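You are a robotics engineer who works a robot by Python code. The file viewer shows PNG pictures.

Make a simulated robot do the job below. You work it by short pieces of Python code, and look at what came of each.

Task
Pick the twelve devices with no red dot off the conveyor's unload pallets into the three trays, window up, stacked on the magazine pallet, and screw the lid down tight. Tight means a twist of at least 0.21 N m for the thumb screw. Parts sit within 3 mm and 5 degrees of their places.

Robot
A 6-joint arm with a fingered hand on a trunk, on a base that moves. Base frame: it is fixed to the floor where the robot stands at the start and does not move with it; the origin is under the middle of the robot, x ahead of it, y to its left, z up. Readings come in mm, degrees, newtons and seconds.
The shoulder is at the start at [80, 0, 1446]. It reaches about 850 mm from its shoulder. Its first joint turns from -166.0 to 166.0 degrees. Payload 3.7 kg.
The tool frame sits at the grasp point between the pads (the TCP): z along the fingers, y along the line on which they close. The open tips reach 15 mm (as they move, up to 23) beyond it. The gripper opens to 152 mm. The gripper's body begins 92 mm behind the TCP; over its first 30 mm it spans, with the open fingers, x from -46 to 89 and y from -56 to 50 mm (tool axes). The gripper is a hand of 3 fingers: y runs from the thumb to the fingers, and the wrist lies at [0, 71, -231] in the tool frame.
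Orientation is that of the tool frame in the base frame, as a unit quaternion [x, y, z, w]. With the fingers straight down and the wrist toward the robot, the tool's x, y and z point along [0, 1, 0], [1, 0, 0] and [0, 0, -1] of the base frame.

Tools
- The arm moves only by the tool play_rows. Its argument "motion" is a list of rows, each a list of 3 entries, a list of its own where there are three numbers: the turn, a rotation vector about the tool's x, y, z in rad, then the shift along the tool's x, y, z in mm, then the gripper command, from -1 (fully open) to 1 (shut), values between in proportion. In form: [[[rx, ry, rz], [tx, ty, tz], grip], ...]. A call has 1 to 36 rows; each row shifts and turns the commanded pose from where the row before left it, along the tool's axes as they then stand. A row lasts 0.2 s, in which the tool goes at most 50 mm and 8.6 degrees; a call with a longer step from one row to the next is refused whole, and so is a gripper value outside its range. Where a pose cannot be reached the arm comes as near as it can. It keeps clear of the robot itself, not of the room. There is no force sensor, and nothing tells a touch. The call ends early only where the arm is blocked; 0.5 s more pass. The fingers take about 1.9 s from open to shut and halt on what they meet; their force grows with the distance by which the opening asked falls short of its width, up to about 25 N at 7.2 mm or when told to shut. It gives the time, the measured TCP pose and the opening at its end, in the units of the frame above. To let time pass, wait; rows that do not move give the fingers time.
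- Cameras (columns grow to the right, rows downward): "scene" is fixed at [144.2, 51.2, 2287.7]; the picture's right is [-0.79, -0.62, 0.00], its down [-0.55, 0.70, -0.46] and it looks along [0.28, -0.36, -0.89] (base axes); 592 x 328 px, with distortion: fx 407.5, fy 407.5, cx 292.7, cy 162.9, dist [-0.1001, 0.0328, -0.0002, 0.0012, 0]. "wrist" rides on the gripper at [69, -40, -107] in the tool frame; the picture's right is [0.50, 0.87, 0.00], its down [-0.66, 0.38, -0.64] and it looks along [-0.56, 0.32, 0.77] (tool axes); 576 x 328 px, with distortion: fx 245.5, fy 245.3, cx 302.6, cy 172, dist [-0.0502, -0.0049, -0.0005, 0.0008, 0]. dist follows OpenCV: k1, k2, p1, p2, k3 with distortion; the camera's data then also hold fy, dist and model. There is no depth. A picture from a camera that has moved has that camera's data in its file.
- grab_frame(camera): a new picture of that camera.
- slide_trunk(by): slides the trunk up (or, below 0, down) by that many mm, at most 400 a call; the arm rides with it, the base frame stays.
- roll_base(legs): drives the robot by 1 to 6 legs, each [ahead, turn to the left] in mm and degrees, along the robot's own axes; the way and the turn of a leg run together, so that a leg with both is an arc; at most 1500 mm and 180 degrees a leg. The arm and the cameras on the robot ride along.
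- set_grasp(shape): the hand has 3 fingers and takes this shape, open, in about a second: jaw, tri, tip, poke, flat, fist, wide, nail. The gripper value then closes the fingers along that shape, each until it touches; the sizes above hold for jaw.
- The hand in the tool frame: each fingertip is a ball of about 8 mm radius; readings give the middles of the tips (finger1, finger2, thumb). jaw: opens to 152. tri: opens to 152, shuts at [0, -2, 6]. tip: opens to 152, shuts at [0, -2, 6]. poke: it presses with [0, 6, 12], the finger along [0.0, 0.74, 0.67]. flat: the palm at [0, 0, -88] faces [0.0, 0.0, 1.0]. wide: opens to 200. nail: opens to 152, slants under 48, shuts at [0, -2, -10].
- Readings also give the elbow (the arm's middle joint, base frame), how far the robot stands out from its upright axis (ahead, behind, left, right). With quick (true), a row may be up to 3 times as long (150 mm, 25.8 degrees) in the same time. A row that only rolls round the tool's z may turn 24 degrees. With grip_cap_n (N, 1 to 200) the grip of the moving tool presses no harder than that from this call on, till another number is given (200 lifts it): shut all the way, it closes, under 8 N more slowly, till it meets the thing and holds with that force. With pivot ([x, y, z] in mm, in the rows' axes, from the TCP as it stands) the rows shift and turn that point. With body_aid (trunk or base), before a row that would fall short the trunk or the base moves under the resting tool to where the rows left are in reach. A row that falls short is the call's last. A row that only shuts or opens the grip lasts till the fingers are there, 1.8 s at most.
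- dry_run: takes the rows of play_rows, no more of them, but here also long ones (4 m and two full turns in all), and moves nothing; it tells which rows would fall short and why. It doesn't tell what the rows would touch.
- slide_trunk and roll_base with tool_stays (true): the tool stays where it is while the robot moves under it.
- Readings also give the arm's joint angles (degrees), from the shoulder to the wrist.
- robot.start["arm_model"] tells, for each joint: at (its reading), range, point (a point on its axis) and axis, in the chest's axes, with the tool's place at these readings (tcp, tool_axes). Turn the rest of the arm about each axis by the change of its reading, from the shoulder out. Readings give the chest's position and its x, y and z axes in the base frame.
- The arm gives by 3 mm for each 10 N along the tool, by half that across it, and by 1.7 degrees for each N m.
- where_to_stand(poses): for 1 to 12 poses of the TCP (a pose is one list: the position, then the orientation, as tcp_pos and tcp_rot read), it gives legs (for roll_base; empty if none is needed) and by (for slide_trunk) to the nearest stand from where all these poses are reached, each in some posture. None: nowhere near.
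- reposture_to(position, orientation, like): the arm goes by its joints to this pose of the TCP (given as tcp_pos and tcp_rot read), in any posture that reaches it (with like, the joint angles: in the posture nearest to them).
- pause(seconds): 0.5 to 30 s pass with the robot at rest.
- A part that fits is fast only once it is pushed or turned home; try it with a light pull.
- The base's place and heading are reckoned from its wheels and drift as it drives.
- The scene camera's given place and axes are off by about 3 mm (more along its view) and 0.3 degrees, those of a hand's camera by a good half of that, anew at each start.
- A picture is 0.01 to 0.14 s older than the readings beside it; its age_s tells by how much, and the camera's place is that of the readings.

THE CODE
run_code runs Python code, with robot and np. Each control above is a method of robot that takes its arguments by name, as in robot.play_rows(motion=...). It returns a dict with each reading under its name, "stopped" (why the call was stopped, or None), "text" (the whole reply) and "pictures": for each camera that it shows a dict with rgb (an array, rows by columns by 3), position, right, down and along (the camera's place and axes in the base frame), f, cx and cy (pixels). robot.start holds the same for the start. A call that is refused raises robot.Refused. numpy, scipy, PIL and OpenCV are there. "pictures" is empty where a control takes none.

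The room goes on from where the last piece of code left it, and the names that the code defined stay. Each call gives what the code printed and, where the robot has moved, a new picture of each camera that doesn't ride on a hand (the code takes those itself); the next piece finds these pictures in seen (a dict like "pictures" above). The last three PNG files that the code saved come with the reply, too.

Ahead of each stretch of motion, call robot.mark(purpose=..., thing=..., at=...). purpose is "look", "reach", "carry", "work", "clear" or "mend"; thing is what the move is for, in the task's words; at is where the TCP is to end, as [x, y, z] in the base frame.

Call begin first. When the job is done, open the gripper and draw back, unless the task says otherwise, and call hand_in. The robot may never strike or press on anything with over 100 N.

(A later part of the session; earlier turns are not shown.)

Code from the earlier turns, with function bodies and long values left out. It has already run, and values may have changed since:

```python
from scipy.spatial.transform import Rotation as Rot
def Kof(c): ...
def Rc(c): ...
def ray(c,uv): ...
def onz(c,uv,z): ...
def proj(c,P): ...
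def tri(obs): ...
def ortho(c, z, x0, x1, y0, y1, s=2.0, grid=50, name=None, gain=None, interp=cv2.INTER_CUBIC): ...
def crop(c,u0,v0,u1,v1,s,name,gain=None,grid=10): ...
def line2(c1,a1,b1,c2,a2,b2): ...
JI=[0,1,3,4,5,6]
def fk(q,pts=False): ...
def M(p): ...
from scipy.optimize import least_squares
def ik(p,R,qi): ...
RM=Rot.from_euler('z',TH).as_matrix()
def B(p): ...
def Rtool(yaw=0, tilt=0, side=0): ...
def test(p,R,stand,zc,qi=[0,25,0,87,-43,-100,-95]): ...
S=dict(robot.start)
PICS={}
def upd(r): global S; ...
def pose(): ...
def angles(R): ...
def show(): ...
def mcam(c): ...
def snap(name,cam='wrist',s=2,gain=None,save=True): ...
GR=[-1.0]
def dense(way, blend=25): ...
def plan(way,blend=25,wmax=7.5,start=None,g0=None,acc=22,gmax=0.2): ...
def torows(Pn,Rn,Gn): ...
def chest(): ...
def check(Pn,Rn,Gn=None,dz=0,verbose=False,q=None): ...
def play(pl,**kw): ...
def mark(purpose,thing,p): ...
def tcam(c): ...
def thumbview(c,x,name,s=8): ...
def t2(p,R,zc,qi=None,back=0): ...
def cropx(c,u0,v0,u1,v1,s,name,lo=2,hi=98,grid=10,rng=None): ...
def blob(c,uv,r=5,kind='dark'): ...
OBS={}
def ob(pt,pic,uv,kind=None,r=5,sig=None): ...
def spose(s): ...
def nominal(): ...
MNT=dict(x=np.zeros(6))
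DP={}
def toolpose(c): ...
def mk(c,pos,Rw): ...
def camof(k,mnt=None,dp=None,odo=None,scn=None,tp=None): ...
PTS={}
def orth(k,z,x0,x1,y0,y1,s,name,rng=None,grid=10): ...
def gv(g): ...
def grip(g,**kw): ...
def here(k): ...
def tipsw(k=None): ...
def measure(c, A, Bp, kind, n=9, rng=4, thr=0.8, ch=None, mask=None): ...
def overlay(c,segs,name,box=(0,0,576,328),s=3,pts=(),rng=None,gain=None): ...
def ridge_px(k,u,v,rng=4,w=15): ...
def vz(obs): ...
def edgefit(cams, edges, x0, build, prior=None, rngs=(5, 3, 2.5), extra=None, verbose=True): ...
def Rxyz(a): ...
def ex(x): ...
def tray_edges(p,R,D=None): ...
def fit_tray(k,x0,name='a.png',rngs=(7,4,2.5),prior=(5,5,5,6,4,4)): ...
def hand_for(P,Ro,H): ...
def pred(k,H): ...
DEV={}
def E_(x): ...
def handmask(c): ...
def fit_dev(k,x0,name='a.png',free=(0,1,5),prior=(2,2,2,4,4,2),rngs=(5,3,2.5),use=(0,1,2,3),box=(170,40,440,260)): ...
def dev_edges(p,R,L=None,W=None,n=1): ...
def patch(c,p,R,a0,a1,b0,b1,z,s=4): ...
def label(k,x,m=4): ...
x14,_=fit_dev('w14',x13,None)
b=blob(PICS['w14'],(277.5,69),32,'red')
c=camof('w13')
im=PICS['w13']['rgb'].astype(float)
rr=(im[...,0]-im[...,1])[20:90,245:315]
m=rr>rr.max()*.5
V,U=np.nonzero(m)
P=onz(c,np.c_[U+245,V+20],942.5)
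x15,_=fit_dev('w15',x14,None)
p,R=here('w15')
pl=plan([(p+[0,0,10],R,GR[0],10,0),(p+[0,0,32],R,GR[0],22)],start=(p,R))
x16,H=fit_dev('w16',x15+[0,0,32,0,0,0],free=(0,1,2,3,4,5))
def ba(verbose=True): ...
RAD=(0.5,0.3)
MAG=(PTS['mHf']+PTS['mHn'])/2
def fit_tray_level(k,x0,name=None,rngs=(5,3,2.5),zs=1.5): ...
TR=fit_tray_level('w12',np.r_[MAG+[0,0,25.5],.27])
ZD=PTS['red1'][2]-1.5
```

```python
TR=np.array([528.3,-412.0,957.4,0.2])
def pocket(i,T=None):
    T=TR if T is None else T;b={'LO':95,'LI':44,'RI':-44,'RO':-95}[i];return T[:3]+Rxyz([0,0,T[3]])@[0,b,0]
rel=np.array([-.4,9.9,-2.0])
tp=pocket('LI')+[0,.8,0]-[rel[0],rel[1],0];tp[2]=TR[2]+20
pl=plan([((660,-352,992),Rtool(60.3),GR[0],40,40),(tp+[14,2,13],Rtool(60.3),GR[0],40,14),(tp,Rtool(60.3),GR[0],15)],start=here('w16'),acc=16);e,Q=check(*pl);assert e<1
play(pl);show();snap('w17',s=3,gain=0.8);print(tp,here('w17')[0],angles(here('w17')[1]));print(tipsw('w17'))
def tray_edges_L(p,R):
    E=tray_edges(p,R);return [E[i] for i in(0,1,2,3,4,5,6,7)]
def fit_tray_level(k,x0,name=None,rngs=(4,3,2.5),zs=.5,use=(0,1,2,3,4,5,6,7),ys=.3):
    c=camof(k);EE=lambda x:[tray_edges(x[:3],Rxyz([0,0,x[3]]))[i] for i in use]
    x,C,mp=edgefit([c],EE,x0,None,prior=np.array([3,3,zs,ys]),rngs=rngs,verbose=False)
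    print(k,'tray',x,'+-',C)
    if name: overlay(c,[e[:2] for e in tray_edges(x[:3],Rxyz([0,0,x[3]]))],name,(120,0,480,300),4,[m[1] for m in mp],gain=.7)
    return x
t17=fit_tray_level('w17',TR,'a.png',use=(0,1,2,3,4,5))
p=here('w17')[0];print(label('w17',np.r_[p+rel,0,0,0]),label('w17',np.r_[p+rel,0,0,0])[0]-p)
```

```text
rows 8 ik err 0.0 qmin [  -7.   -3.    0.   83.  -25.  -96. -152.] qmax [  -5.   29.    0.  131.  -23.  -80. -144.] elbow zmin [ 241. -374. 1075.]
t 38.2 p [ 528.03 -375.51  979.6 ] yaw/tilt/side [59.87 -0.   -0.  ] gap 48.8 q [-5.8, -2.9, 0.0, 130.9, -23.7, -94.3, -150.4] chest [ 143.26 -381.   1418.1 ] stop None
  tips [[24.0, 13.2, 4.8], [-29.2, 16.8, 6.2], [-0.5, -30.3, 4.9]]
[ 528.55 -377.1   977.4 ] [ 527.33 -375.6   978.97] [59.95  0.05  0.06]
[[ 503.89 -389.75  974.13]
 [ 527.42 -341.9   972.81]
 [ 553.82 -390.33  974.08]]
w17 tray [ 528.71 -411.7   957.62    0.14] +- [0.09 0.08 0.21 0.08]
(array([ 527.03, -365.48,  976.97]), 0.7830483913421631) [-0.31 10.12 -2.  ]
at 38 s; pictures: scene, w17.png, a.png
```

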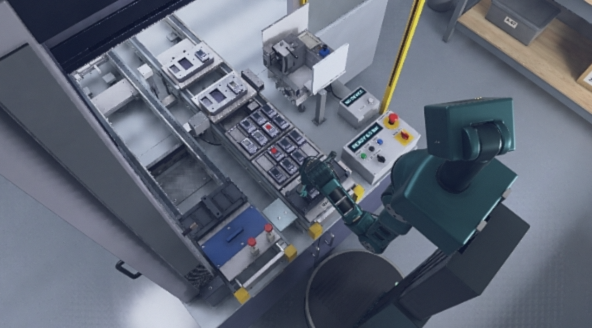

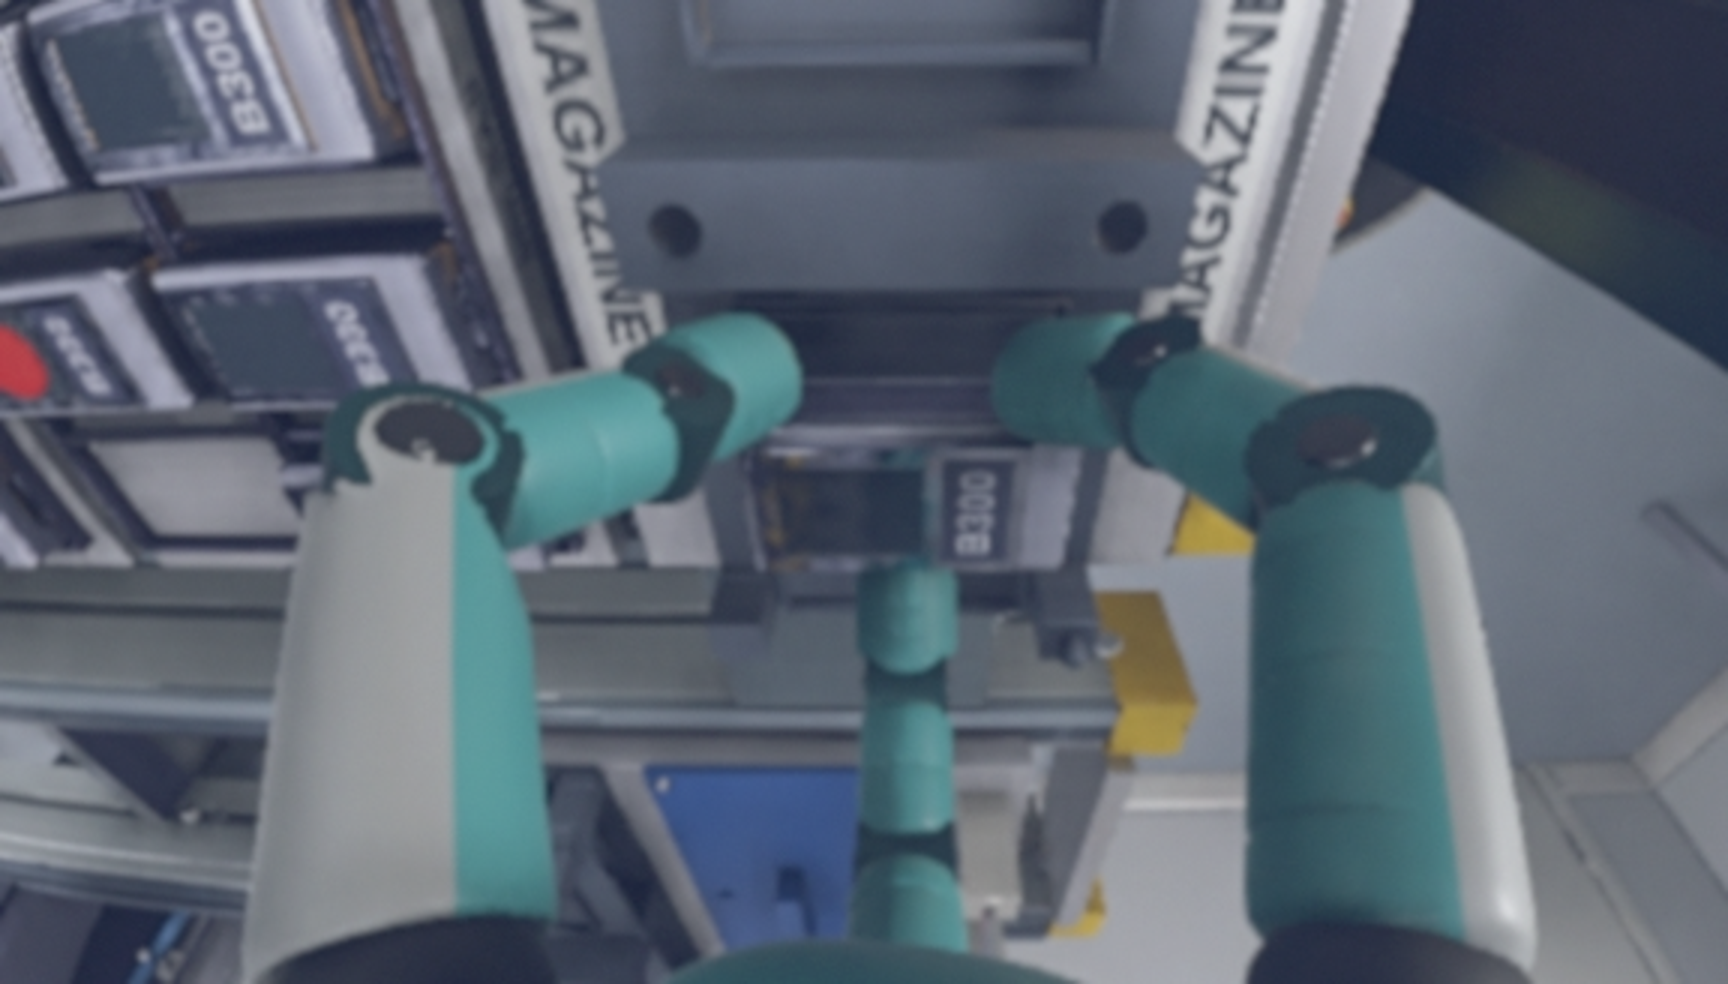

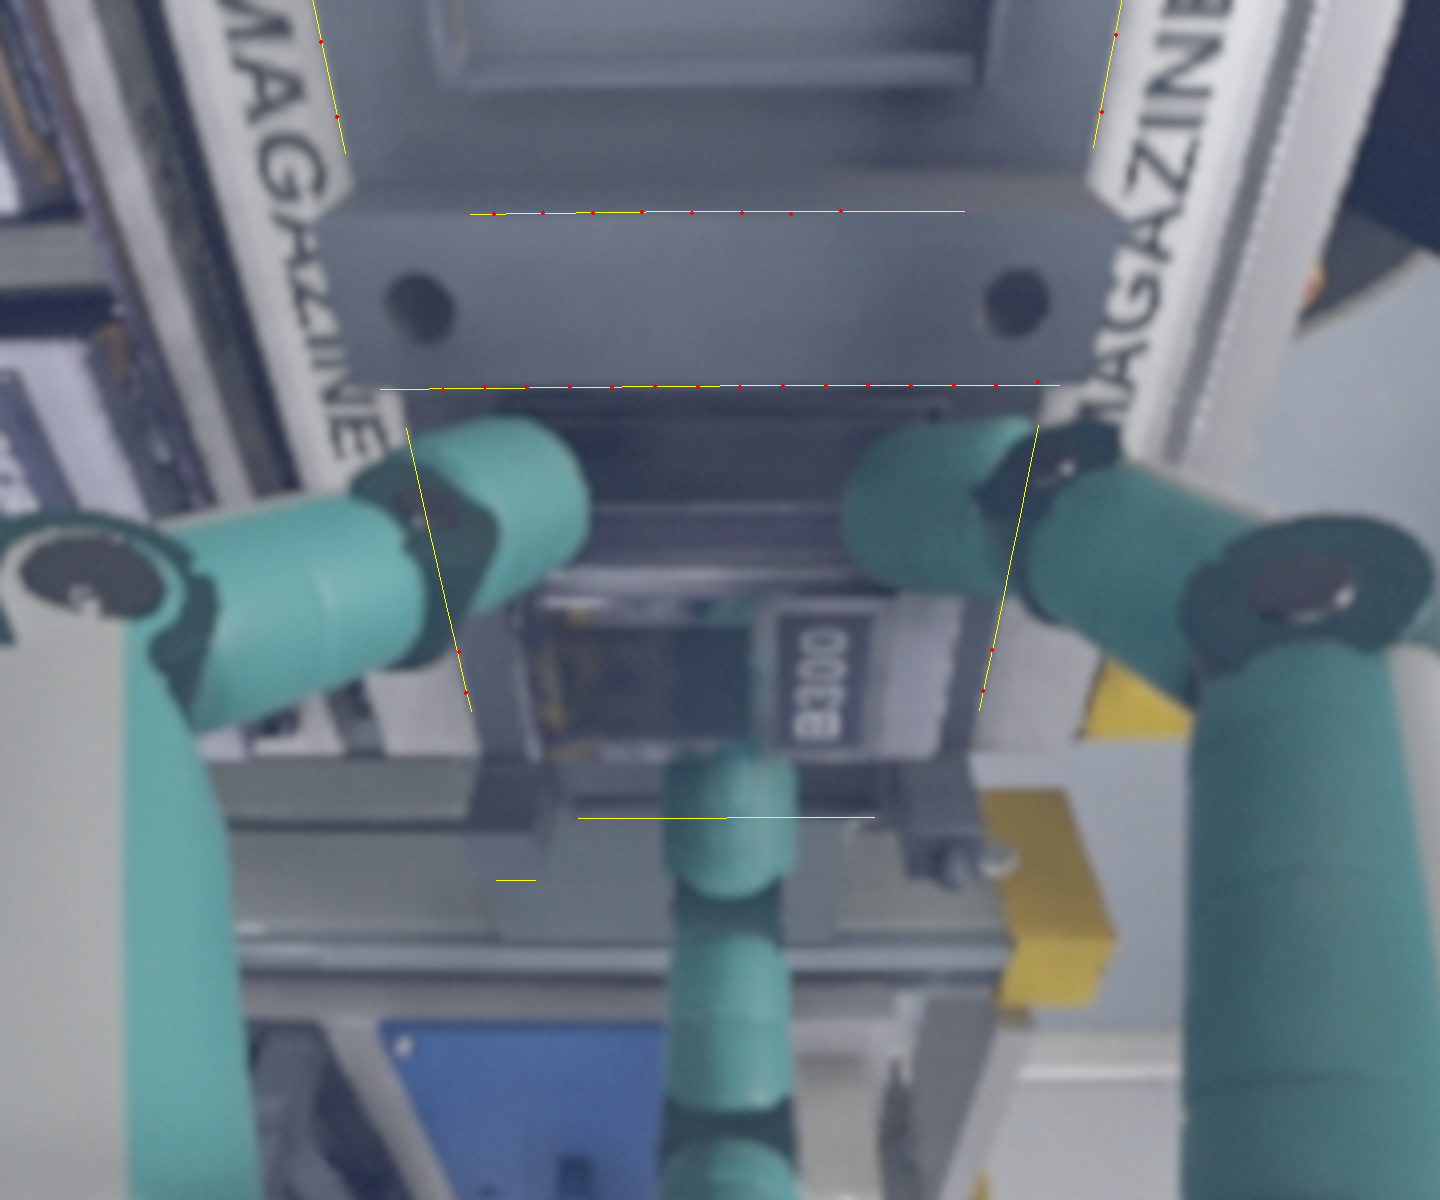

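```python
p,R=here('w17');dv=label('w17',np.r_[p+rel,0,0,0])[0]
tp=p+(pocket('LI',t17)+[0,.7,0]-dv);tp[2]=t17[2]+0.2
pl=plan([(np.r_[tp[:2],tp[2]+11],Rtool(60.2),GR[0],10,0),(tp,Rtool(60.2),GR[0],5)],start=(p,R))
play(pl);show();snap('w18',s=3,gain=0.8);print(tp,here('w18')[0],angles(here('w18')[1]));print(tipsw('w18'))
t18=fit_tray_level('w18',TR,None,use=(0,1,2,3,4,5))
p=here('w18')[0];l=label('w18',np.r_[p+rel,0,0,0]);print(l,l[0]-p,'off pocket',l[0]-pocket('LI',t18))
```

```text
t 39.3 p [ 530.13 -375.37  958.9 ] yaw/tilt/side [60.38 -0.   -0.  ] gap 48.8 q [-5.4, -4.1, 0.0, 127.2, -23.2, -89.6, -149.1] chest [ 142.31 -379.53 1418.3 ] stop None
  tips [[23.3, 12.6, 4.1], [-29.2, 16.8, 6.2], [-0.5, -30.3, 4.9]]
[ 528.91 -377.12  957.82] [ 530.17 -376.07  958.55] [60.37  0.02  0.04]
[[ 507.7  -390.09  954.44]
 [ 530.01 -342.38  952.38]
 [ 556.76 -390.61  953.66]]
w18 tray [ 528.44 -411.84  957.      0.19] +- [0.07 0.08 0.17 0.09]
(array([ 529.74, -365.51,  956.55]), 0.8330128192901611) [-0.43 10.56 -2.  ] off pocket [ 1.45  2.33 -0.45]
at 39 s; pictures: scene, w18.png
```

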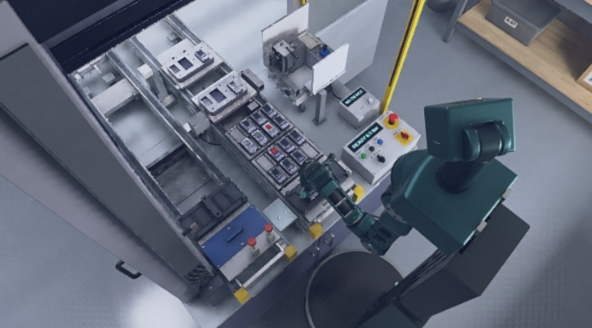

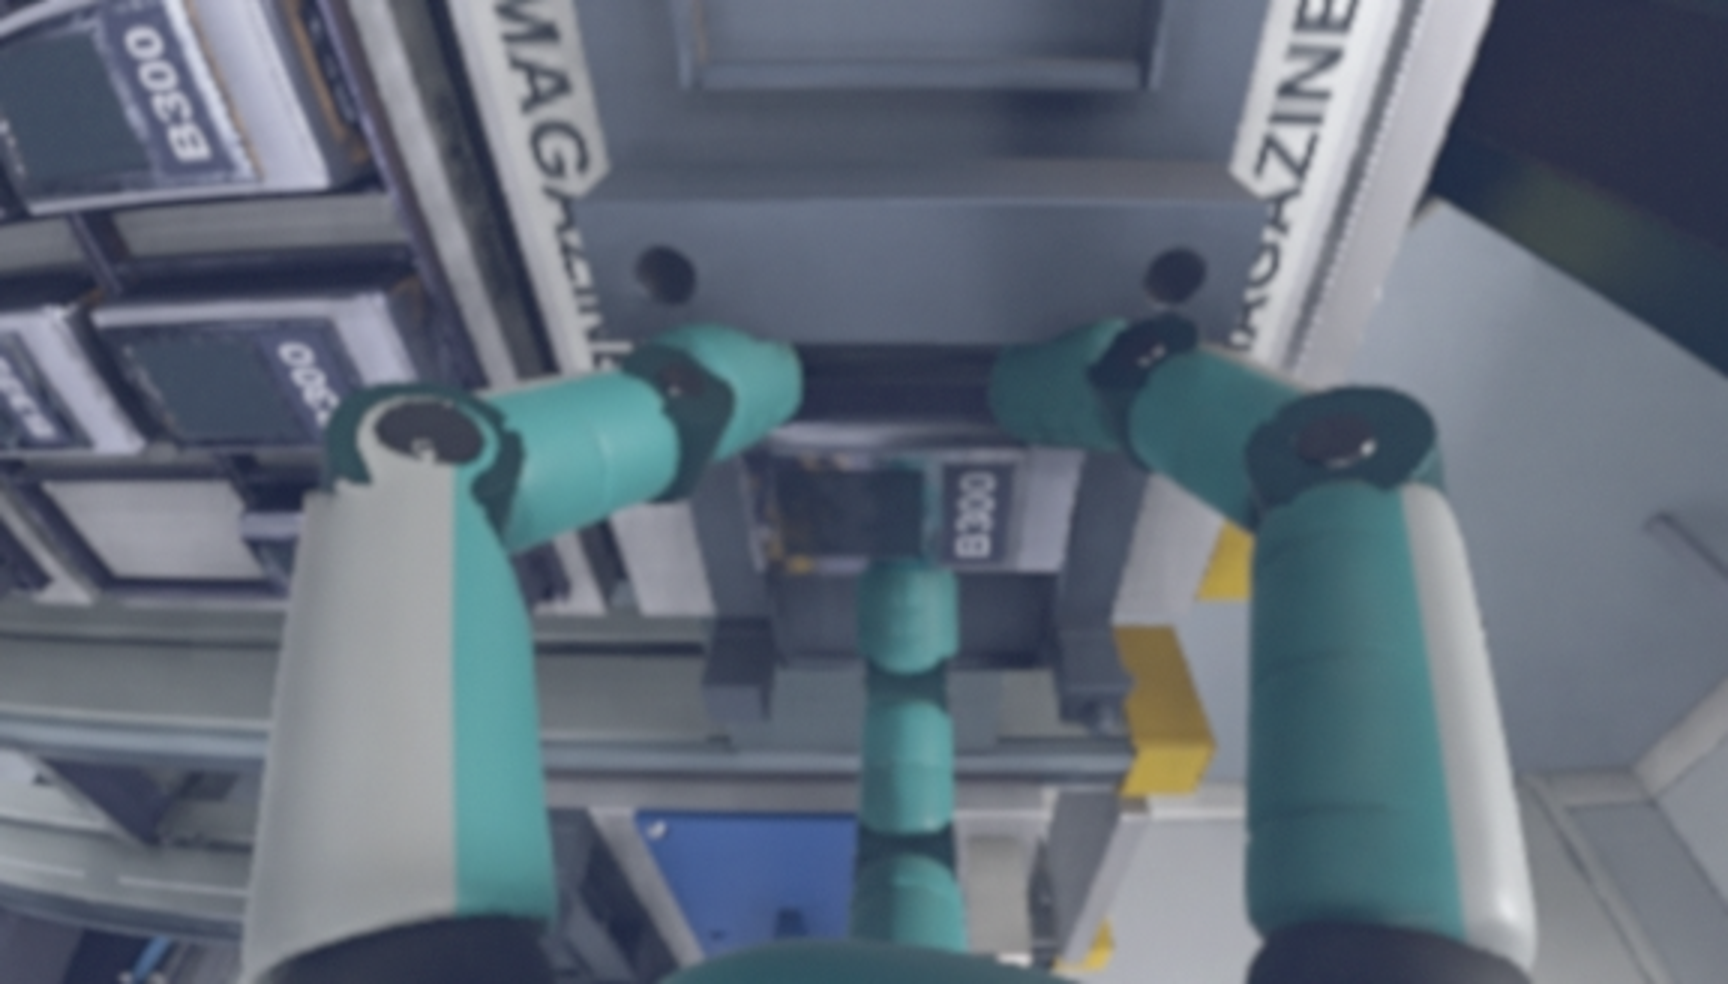

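```python
def release(k,s,shift=1.5,dz=0,gap=53,up=26,nxt=None):
    p,R=here(k);Rt=R.T
    sh=(Rt@np.array([0,s*shift,dz])).tolist()
    upd(robot.play_rows(motion=[[[0,0,0],sh,gv(gap)],[[0,0,0],[0,0,0],gv(gap)],[[0,0,0],[0,0,0],gv(gap)]]));GR[0]=gv(gap)
    return p+[0,s*shift,dz],R
mark('clear','device in the first tray',(530,-375,988))
p,R=release('w18',1,1.0,-0.7);show()
pl=plan([(p+[0,0,12],R,GR[0],10,0),(p+[0,0,30],R,GR[0],22)],start=(p,R))
play(pl);show();snap('w19',s=3,gain=0.8)
t19=fit_tray_level('w19',TR,None,use=(0,1,2,3,4,5))
x0=np.r_[pocket('LI',t19)+[0,0,-3.4],0,0,0];l=label('w19',x0);print(l,l[0]-x0[:3])
x,_=fit_dev('w19',x0)
```

```text
t 40.4 p [ 531.85 -374.69  958.2 ] yaw/tilt/side [60.38  0.16 -0.03] gap 52.6 q [-5.7, -4.1, 0.0, 127.1, -23.4, -89.6, -148.8] chest [ 144.7  -379.24 1419.3 ] stop None
  tips [[26.3, 14.9, 4.9], [-29.8, 16.7, 5.9], [-0.2, -34.8, 6.2]]
t 41.5 p [ 529.3  -378.34  985.8 ] yaw/tilt/side [60.38 -0.07  0.09] gap 55.6 q [-5.2, -2.0, 0.0, 131.8, -23.1, -95.7, -151.9] chest [ 143.31 -380.08 1418.3 ] stop None
  tips [[34.3, 19.4, 6.9], [-29.8, 16.7, 5.9], [-0.2, -34.8, 6.2]]
w19 tray [ 528.63 -412.36  957.49    0.19] +- [0.09 0.09 0.21 0.09]
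(array([ 528.14, -369.51,  954.09]), 0.9385488629341125) [-0.34 -1.16  0.  ]
edges [(0, 0, 19, -0.0), (0, 1, 4, 0.8), (0, 2, 9, 0.3), (0, 3, 4, -0.6)]
w19 dev [ 527.99 -370.39  954.09    0.      0.     -1.13] +- [0.1  0.08 0.3 ] rel TCP [ -1.09   7.81 -31.75]
at 41 s; pictures: scene, w19.png, a.png
```

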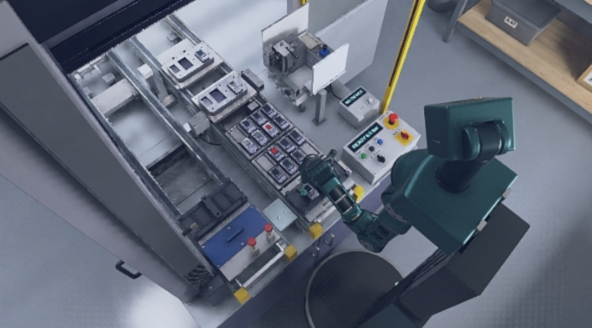

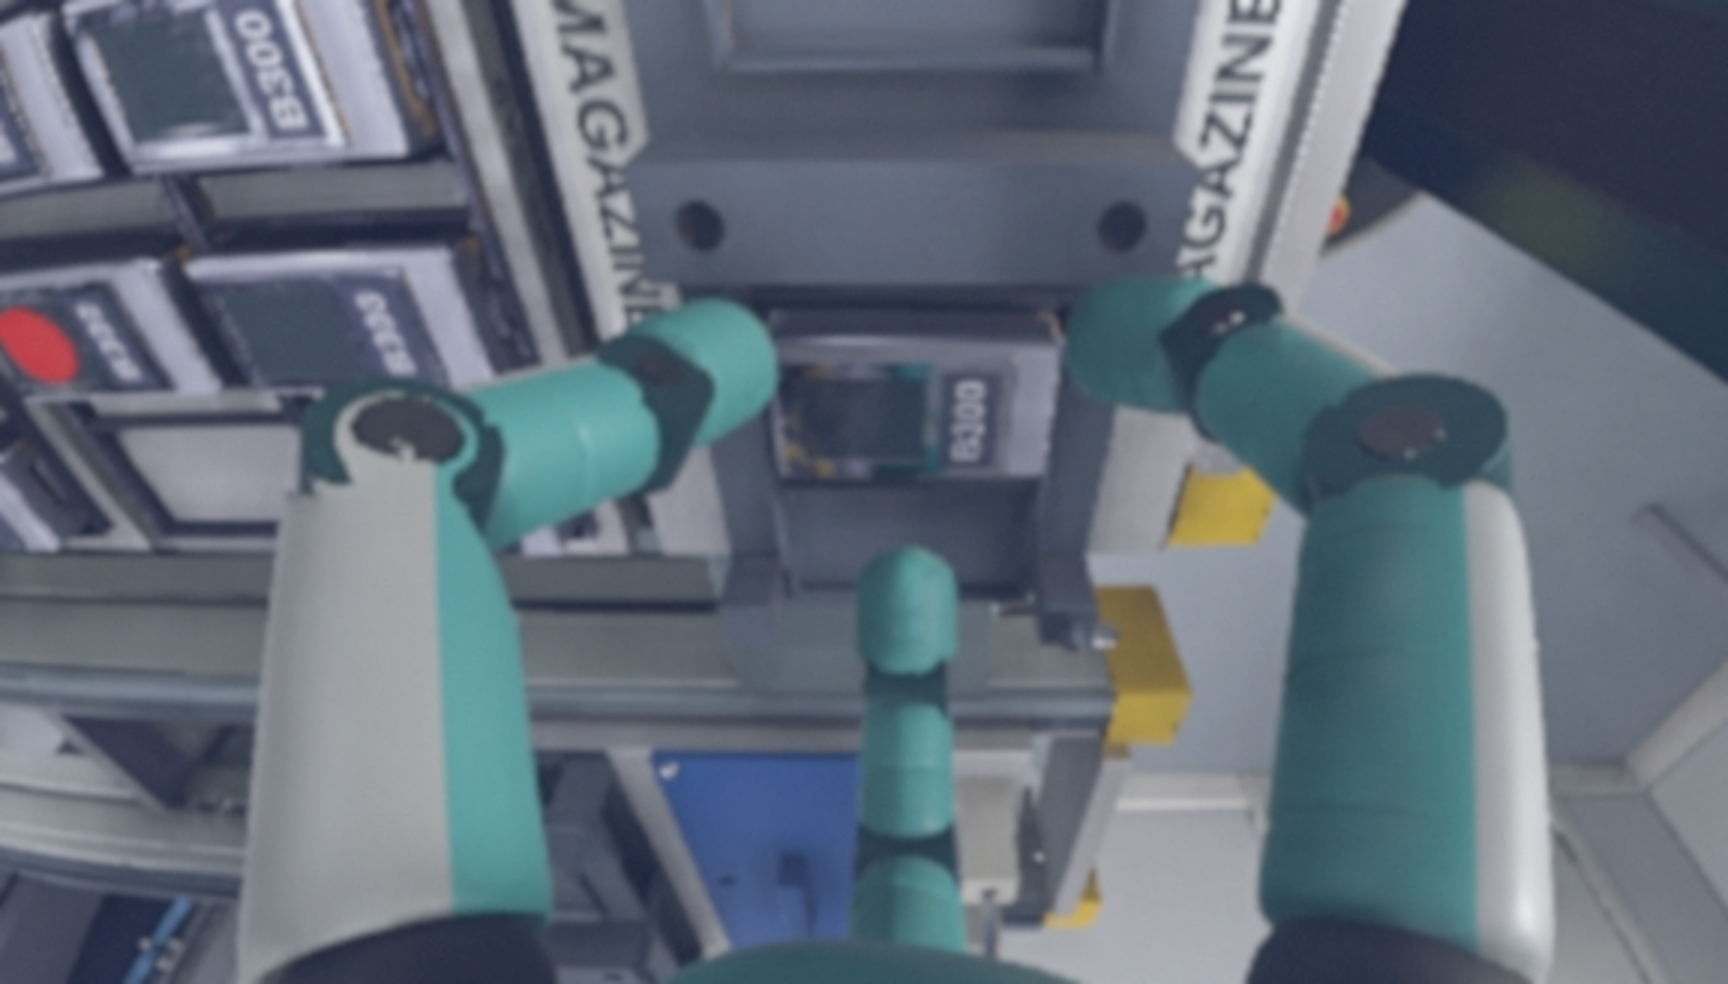

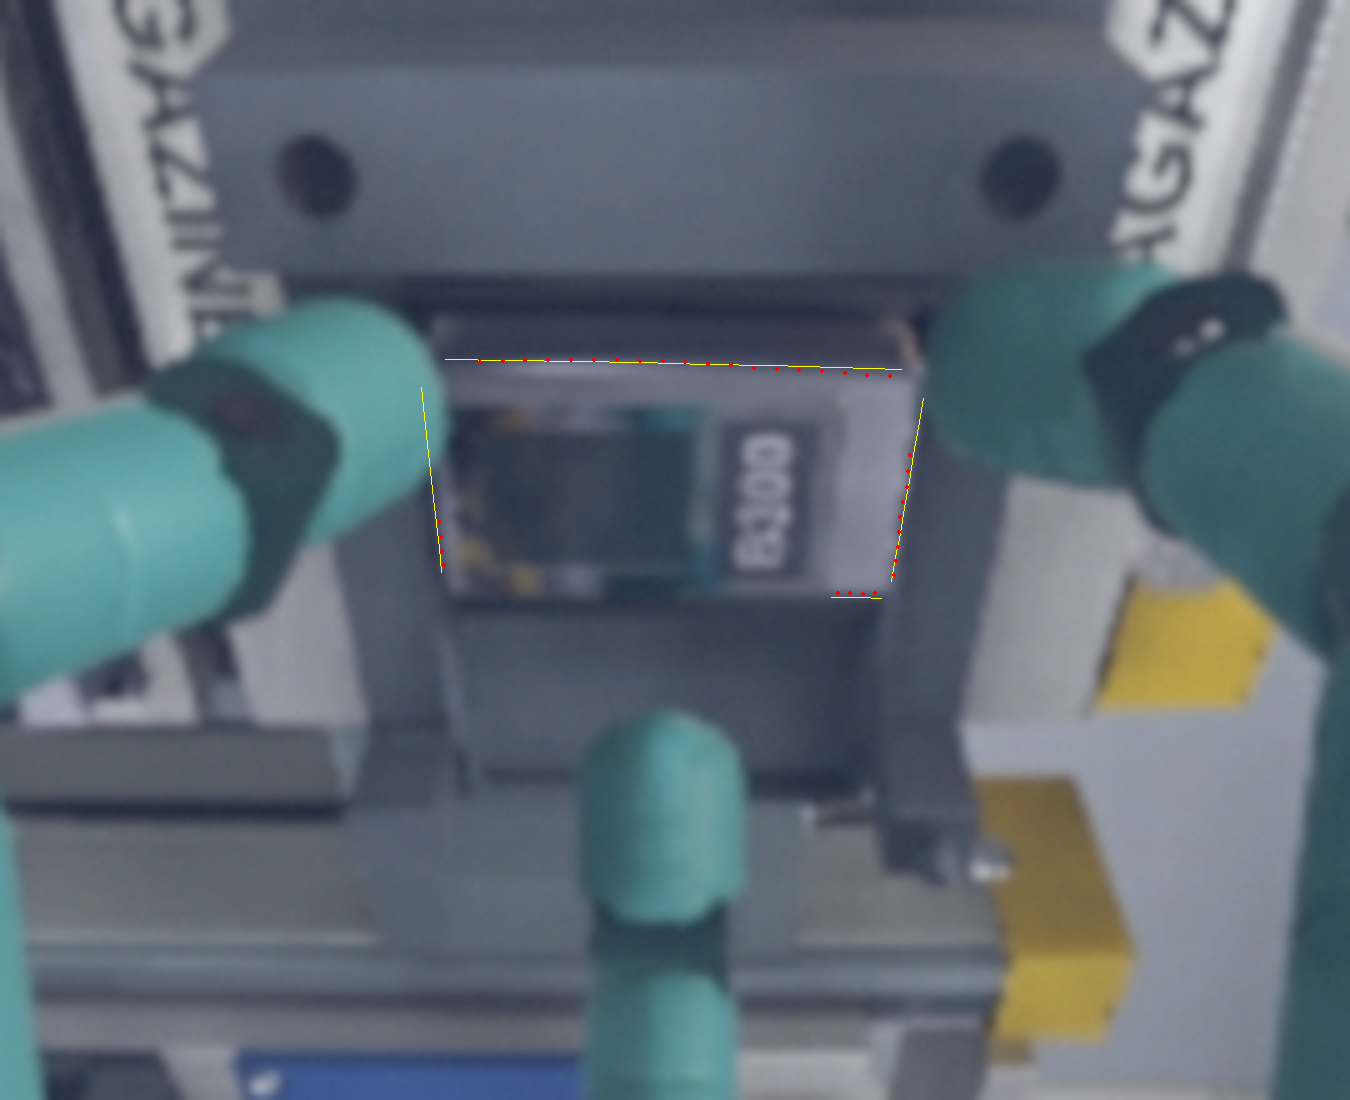

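```python
def jerr(k0,k1,dp,R1=None):
    q0_=np.array(PICS[k0]['S']['joint angles']);q1_=np.array(PICS[k1]['S']['joint angles']);c,A=chest()
    p,R=fk(q0_);R0=here(k0)[1]
    Rn=R if R1 is None else R@R0.T@R1
    q,e=ik(p+A.T@np.array(dp),Rn,q0_);print(k0,k1,'asked dq',(q-q0_)[JI],'err',(q1_-q)[JI])
jerr('w18','w19',[0,1,29.3])
jerr('w17','w18',np.array([528.91,-377.12,957.82])-here('w17')[0],Rtool(60.2))
jerr('w16','w17',np.array([528.55,-377.1,977.4])-here('w16')[0],Rtool(60.3))
jerr('w15','w16',[0,0,32])
jerr('w13','w14',np.array([731.9,-338.5,942.8])-here('w13')[0],Rtool(60))
jerr('w10','w11',np.array([528.03,-421.42,955.57])-here('w10')[0],Rtool(61.23,-2.86,4.34))
jerr('w11','w12',np.array([545,-425,1002])-here('w11')[0],Rtool(60))
jerr('w8','w9',[0,0,34])
for k in ['w%d'%i for i in range(3,20)]:
    s_=PICS[k]['S'];c=M(s_['chest position']);A=RM.T@np.array(s_['chest axes']).T;p,R=fk(np.array(s_['joint angles']))
    print(k,here(k)[0]-(A@p+c),here(k)[0]-(chest()[1]@p+[143,-380.4,c[2]]),c)
```

```text
w18 w19 asked dq [-0.23  2.66  4.4  -0.27 -6.56 -2.63] err [ 0.43 -0.56  0.2   0.37  0.46 -0.17]
w17 w18 asked dq [ 0.41 -1.6  -3.5   0.39  4.85  1.48] err [-0.01  0.4  -0.2   0.11 -0.15 -0.18]
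w16 w17 asked dq [  1.2  -32.09  47.55   1.37 -13.95  -7.45] err [-0.5  -0.01  0.45 -0.37 -0.55  0.45]
w15 w16 asked dq [ 0.    1.16  5.06  0.6  -5.63 -2.71] err [ 0.1  -0.06 -0.06  0.1   0.13  0.01]
w13 w14 asked dq [ 0.06 -1.08 -3.85 -0.56  4.83  2.12] err [-0.16 -0.02 -0.15 -0.44  0.27  0.28]
w10 w11 asked dq [ 0.   -1.48 -3.18  0.37  4.86  0.77] err [ 0.1   0.18 -0.22  0.33 -0.06 -0.07]
w11 w12 asked dq [-3.37  4.58  5.29 -6.52 -6.66 -0.44] err [-0.23  0.02  0.01 -0.28 -0.14 -0.06]
w8 w9 asked dq [ 0.    0.82  5.72  0.21 -5.23 -3.94] err [ 0.1  -0.12  0.18 -0.01  0.13  0.04]
w3 [-0.21 -0.72 -0.61] [-0.13 -0.54 -0.62] [ 143.06 -380.42 1445.9 ]
w4 [ 0.16 -0.7   0.11] [ 0.29 -0.46  0.11] [ 143.15 -380.31 1445.9 ]
w5 [ 0.1  -1.17 -0.44] [ 0.05 -0.87 -0.46] [ 143.03 -380.22 1445.9 ]
w6 [ 0.19 -0.72  0.1 ] [-0.31 -1.    0.27] [ 142.53 -380.91 1418.8 ]
w7 [ 0.1  -0.5  -0.32] [-0.1  -0.68 -0.37] [ 142.9  -380.65 1418.8 ]
w8 [-0.13 -0.63  0.77] [ 0.35 -0.56  1.02] [ 143.51 -380.65 1417.7 ]
w9 [-1.09 -1.35 -0.51] [-0.1   0.13 -0.59] [ 144.19 -379.23 1418.2 ]
w10 [-1.63 -1.59 -0.16] [-0.4  -0.46 -0.24] [ 144.32 -379.41 1418.2 ]
w11 [-1.46 -0.43 -0.27] [-0.66  0.74 -0.19] [ 143.71 -379.4  1418.2 ]
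w12 [ 0.46 -0.29 -0.85] [ 0.18 -0.89 -0.88] [ 142.76 -381.08 1419.4 ]
w13 [ 0.98  0.91 -0.77] [ 0.73  0.33 -0.89] [ 142.88 -381.16 1419.4 ]
w14 [ 0.64  0.06 -0.34] [ 0.15 -0.37 -0.11] [ 142.35 -381.04 1418.3 ]
w15 [-0.25  0.7   0.28] [-0.64 -0.04  0.46] [ 142.52 -381.42 1418.2 ]
w16 [-0.46  0.32  0.76] [0.26 0.05 0.7 ] [ 143.77 -381.02 1418.1 ]
w17 [-0.17 -0.08  0.38] [ 0.19 -0.51  0.5 ] [ 143.26 -381.   1418.1 ]
w18 [-0.22 -0.82 -0.1 ] [-0.56 -0.07  0.18] [ 142.31 -379.53 1418.3 ]
w19 [ 0.23 -1.75 -0.12] [ 0.54 -1.43 -0.12] [ 143.31 -380.08 1418.3 ]
at 41 s; pictures: none, as the robot has not moved
```

```python
CMD=[here('w19')[0].copy(),Rtool(60.3)]
def rows_play(rows,**kw):
    for i in range(0,len(rows),36):
        ch=rows[i:i+36];r=upd(robot.play_rows(motion=ch,**kw));GR[0]=ch[-1][2]
        for rv,t,g in ch: CMD[0]=CMD[0]+CMD[1]@np.array(t,float);CMD[1]=CMD[1]@Rot.from_rotvec(rv).as_matrix()
        if r['stopped']:
            print('STOPPED',r['stopped'],r['text']);CMD[0],CMD[1]=pose();raise RuntimeError('stopped')
    return r
def move(way,kw={},tol=1.0,pre=[],**k):
    pl=plan(way,start=(CMD[0],CMD[1]),**k);e,Q=check(*pl)
    if e>tol: check(*pl,verbose=True);raise RuntimeError('out of reach')
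    return rows_play(pre+torows(*pl),**kw)
NP=[20]
def look(save=False,gain=0.8,s=3,learn=0.25):
    k='w%d'%NP[0];NP[0]+=1;snap(k,s=s,gain=gain,save=save);p,R=here(k);e=p-CMD[0];er=Rot.from_matrix(R@CMD[1].T).as_rotvec()
    print(k,'t',S['time_s'],'p',p,angles(R),'lag',e,np.degrees(er),'gap',S['finger_gap'],'q',S['joint angles'])
    CMD[0]=CMD[0]+learn*e;CMD[1]=Rot.from_rotvec(learn*er).as_matrix()@CMD[1]
    return k
def aim(k,tp,f=0.7):
    # commanded place for a wanted place tp, given the lag seen in picture k
    return np.array(tp,float)-f*(here(k)[0]-CMD[0])
def radii(): return np.round([np.hypot(t[0],t[1]) for t in S['fingertips']],1)
for key in DEV: DEV[key][1]-=1.4;DEV[key][2]=ZD
ZD=940.3;GZ=ZD+2.3
def hover_dev(key,yaw,via=[],tilt=0,dz=0):
    s=1 if yaw>30 else -1;d=DEV[key];R=Rtool(yaw+.25,tilt);tp=np.array([d[0],d[1]-s*8.3,GZ+24+dz])
    mark('reach','device, row %d place %d'%key,np.r_[tp[:2],GZ])
    move(via+[(tp+[0,0,16],R,gv(56),42,16),(tp,R,gv(56),14)],acc=18)
def see_dev(key,save=True):
    k=look(save=save);d=DEV[key];l,sc=label(k,np.r_[d[:2],ZD,0,0,.25]);print('label',l,sc,'shift',l[:2]-d[:2],'radii',radii())
    return k,l,sc
hover_dev((3,1),60,via=[((600,-360,992),Rtool(60.25),gv(56),42,30)])
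k,l,sc=see_dev((3,1))
```

```text
rows 10 ik err 0.0 qmin [  -6.   -2.    0.   42.  -27.  -96. -152.] qmax [  -5.   50.    0.  132.  -23.  -61. -136.] elbow zmin [ 246. -373. 1076.]
w20 t 44.2 p [ 826.54 -334.79  966.33] [60.48 -0.02  0.15] lag [ 1.04  3.21 -0.27] [0.15 0.02 0.23] gap 57.1 q [-5.3, 50.3, 0.0, 40.7, -26.8, -60.3, -135.3]
label [ 827.47 -329.79  940.3 ] 0.8559192419052124 shift [ 1.97 -0.09] radii [36.4 36.5 36.9]
at 44 s; pictures: scene, w20.png
```

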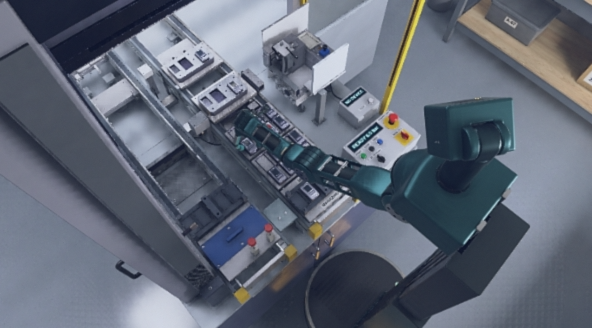

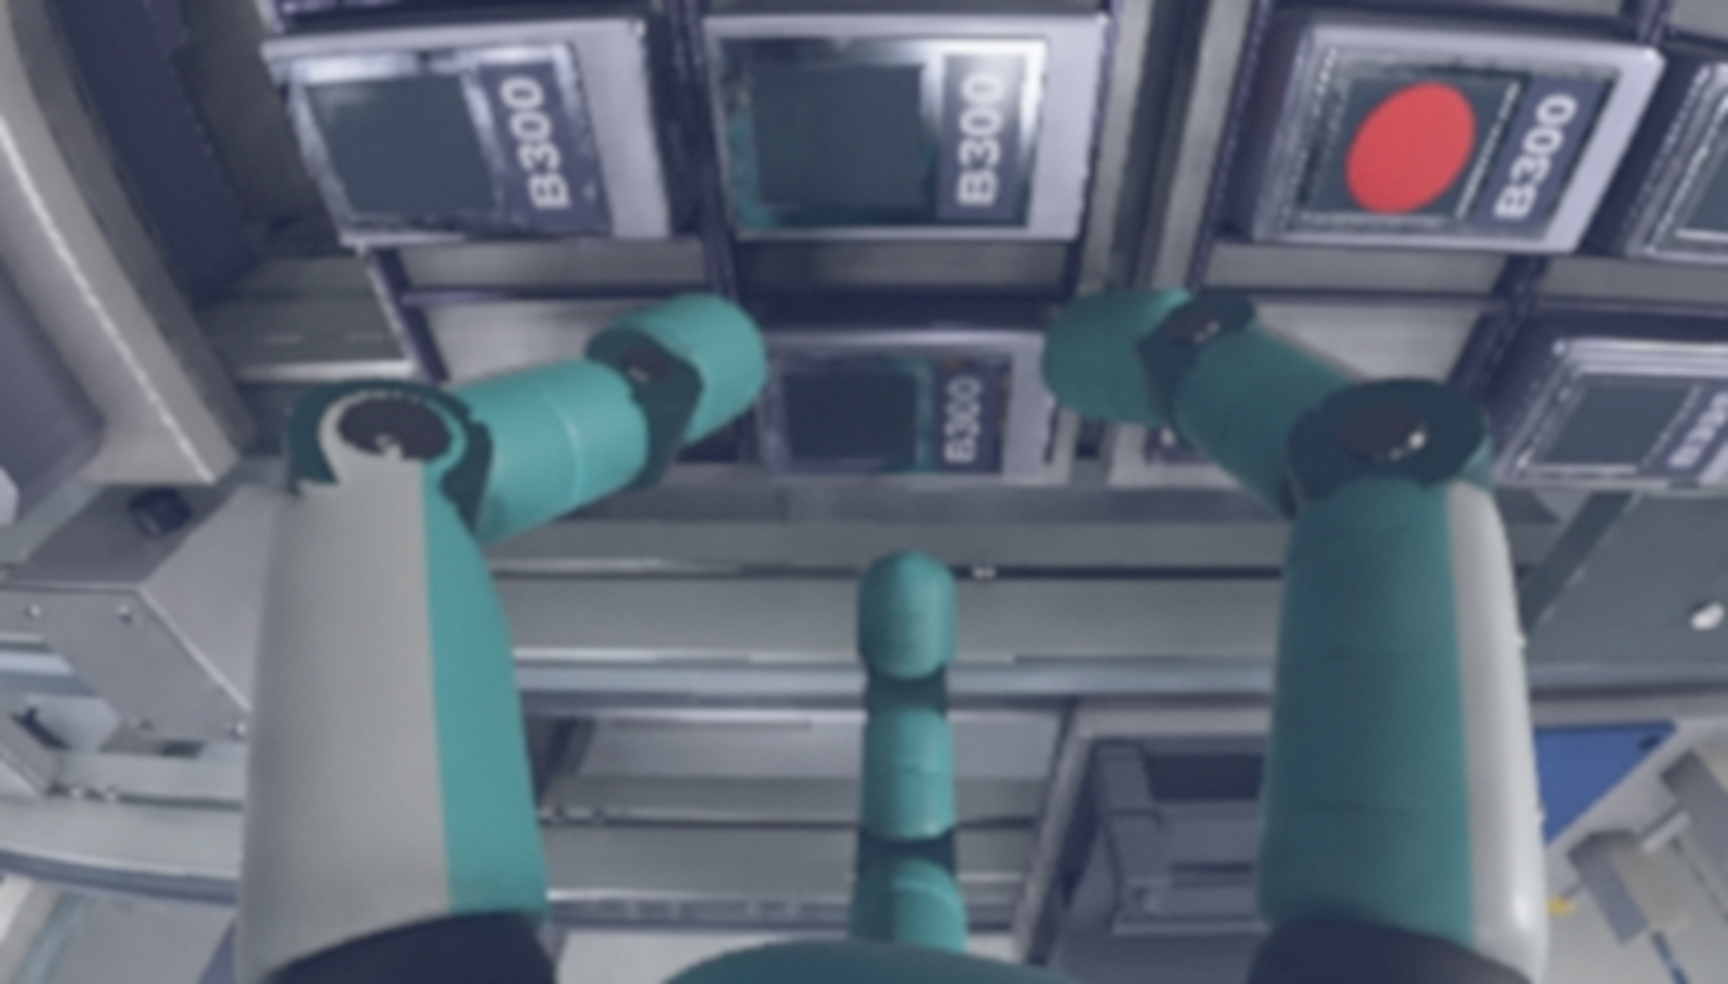

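```python
CMD[0]=here(k)[0].copy()
def grab_dev(k,l,yaw,tilt=0,dz=0,dyaw=0.25):
    s=1 if yaw>30 else -1;R=Rtool(yaw+dyaw,tilt)
    tp=aim(k,[l[0],l[1]-s*8.5,GZ+dz])
    move([(tp+[0,0,13],R,GR[0],12,0),(tp,R,GR[0],6)])
    rows_play([[[0,0,0],[0,0,0],gv(42)]],grip_cap_n=6)
    k2=look(learn=0.15);p=here(k2)[0];T=tipsw(k2);print('radii',radii(),'tips',T.round(1).tolist())
    l2,sc=label(k2,np.r_[l[:2],ZD,0,0,0]);print('label',l2,sc,'rel',l2-p)
    assert 44<S['finger_gap']<54 and radii().min()>24,'odd grip'
    return k2,l2-p
def place_hover(pk,yaw,rel,tilt=0,lift=True,via=[],Rh=None):
    s=1 if yaw>30 else -1;R=Rtool(yaw+TR[3],tilt) if Rh is None else Rh
    tp=pocket(pk)-[rel[0],s*9.9-s*.5,0];tp[2]=TR[2]-rel[2]+18
    mark('carry','device to its pocket in the tray',np.r_[tp[:2],tp[2]-20])
    p=CMD[0].copy();zc=TR[2]+36;g=GR[0];way=[]
    if lift:
        way=[(p+[0,0,9],CMD[1],g,9,0),(np.r_[p[:2],max(p[2]+34,zc-12-(p[0]-640)*.25)],CMD[1],g,28,14)]
    way+=via+[(np.r_[tp[0]+max(25,min(90,(p[0]-tp[0])*.5)),tp[1]+(p[1]-tp[1])*.3,zc+2],R,g,42,30),(np.r_[tp[:2],zc],R,g,36,14),(tp,R,g,12)]
    move(way,acc=18)
def see_place(pk,rel,yaw,save=True,use=None):
    k=look(save=save);p=here(k)[0];s=1 if yaw>30 else -1
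    t=fit_tray_level(k,TR,'a.png' if save else None,use=use or ((0,1,2,3,4,5) if s>0 else (0,1,2,3,4,5,6,7)))
    l,sc=label(k,np.r_[p+[rel[0],s*9.9,rel[2]],0,0,0]);T=tipsw(k);pair=[0,2] if s>0 else [0,1];sg=1 if s>0 else 2
    fv=(T[pair,1].mean()+T[sg,1])/2
    print('label',l,sc,'rel',l-p,'finger v',round(fv-p[1],1),'radii',radii(),'off pocket',l-pocket(pk,t))
    return k,t,l,fv
k2,rel=grab_dev(k,l,60)
place_hover('LO',60,rel)
k,t,l,fv=see_place('LO',rel,60)
```

```text
rows 4 ik err 0.0 qmin [  -5.   50.    0.   31.  -29.  -60. -135.] qmax [  -5.   52.    0.   41.  -27.  -54. -131.] elbow zmin [ 505. -336. 1227.]
w21 t 46.4 p [ 826.44 -340.24  941.78] [60.54  0.02  0.08] lag [-1.03 -1.95 -0.82] [ 0.08 -0.02  0.29] gap 49.2 q [-4.8, 51.9, 0.0, 32.6, -28.5, -54.4, -132.4]
radii [31.8 33.6 31.3] tips [[799.5, -357.0, 935.5], [825.1, -306.6, 935.7], [853.6, -355.8, 937.2]]
label [ 826.   -330.69  940.3 ] 0.8824038505554199 rel [-0.44  9.55 -1.48]
rows 12 ik err 0.0 qmin [ -17.   -1.    0.   33.  -30. -101. -147.] qmax [  -5.   52.    0.  130.  -24.  -55. -132.] elbow zmin [ 252. -367. 1074.]
w22 t 49.2 p [ 527.45 -327.15  976.66] [60.48  0.03  0.05] lag [-0.95 -0.75 -0.22] [ 0.05 -0.03  0.28] gap 47.8 q [-16.3, -1.0, 0.0, 128.9, -29.1, -97.8, -143.3]
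w22 tray [ 528.11 -412.    957.6     0.24] +- [0.19 3.   0.2  0.22]
label [ 527.36 -317.91  975.18] 0.8006374835968018 rel [-0.09  9.24 -1.48] finger v 9.5 radii [28.  33.6 30.3] off pocket [-0.36 -0.91 17.58]
at 49 s; pictures: scene, w22.png, a.png
```

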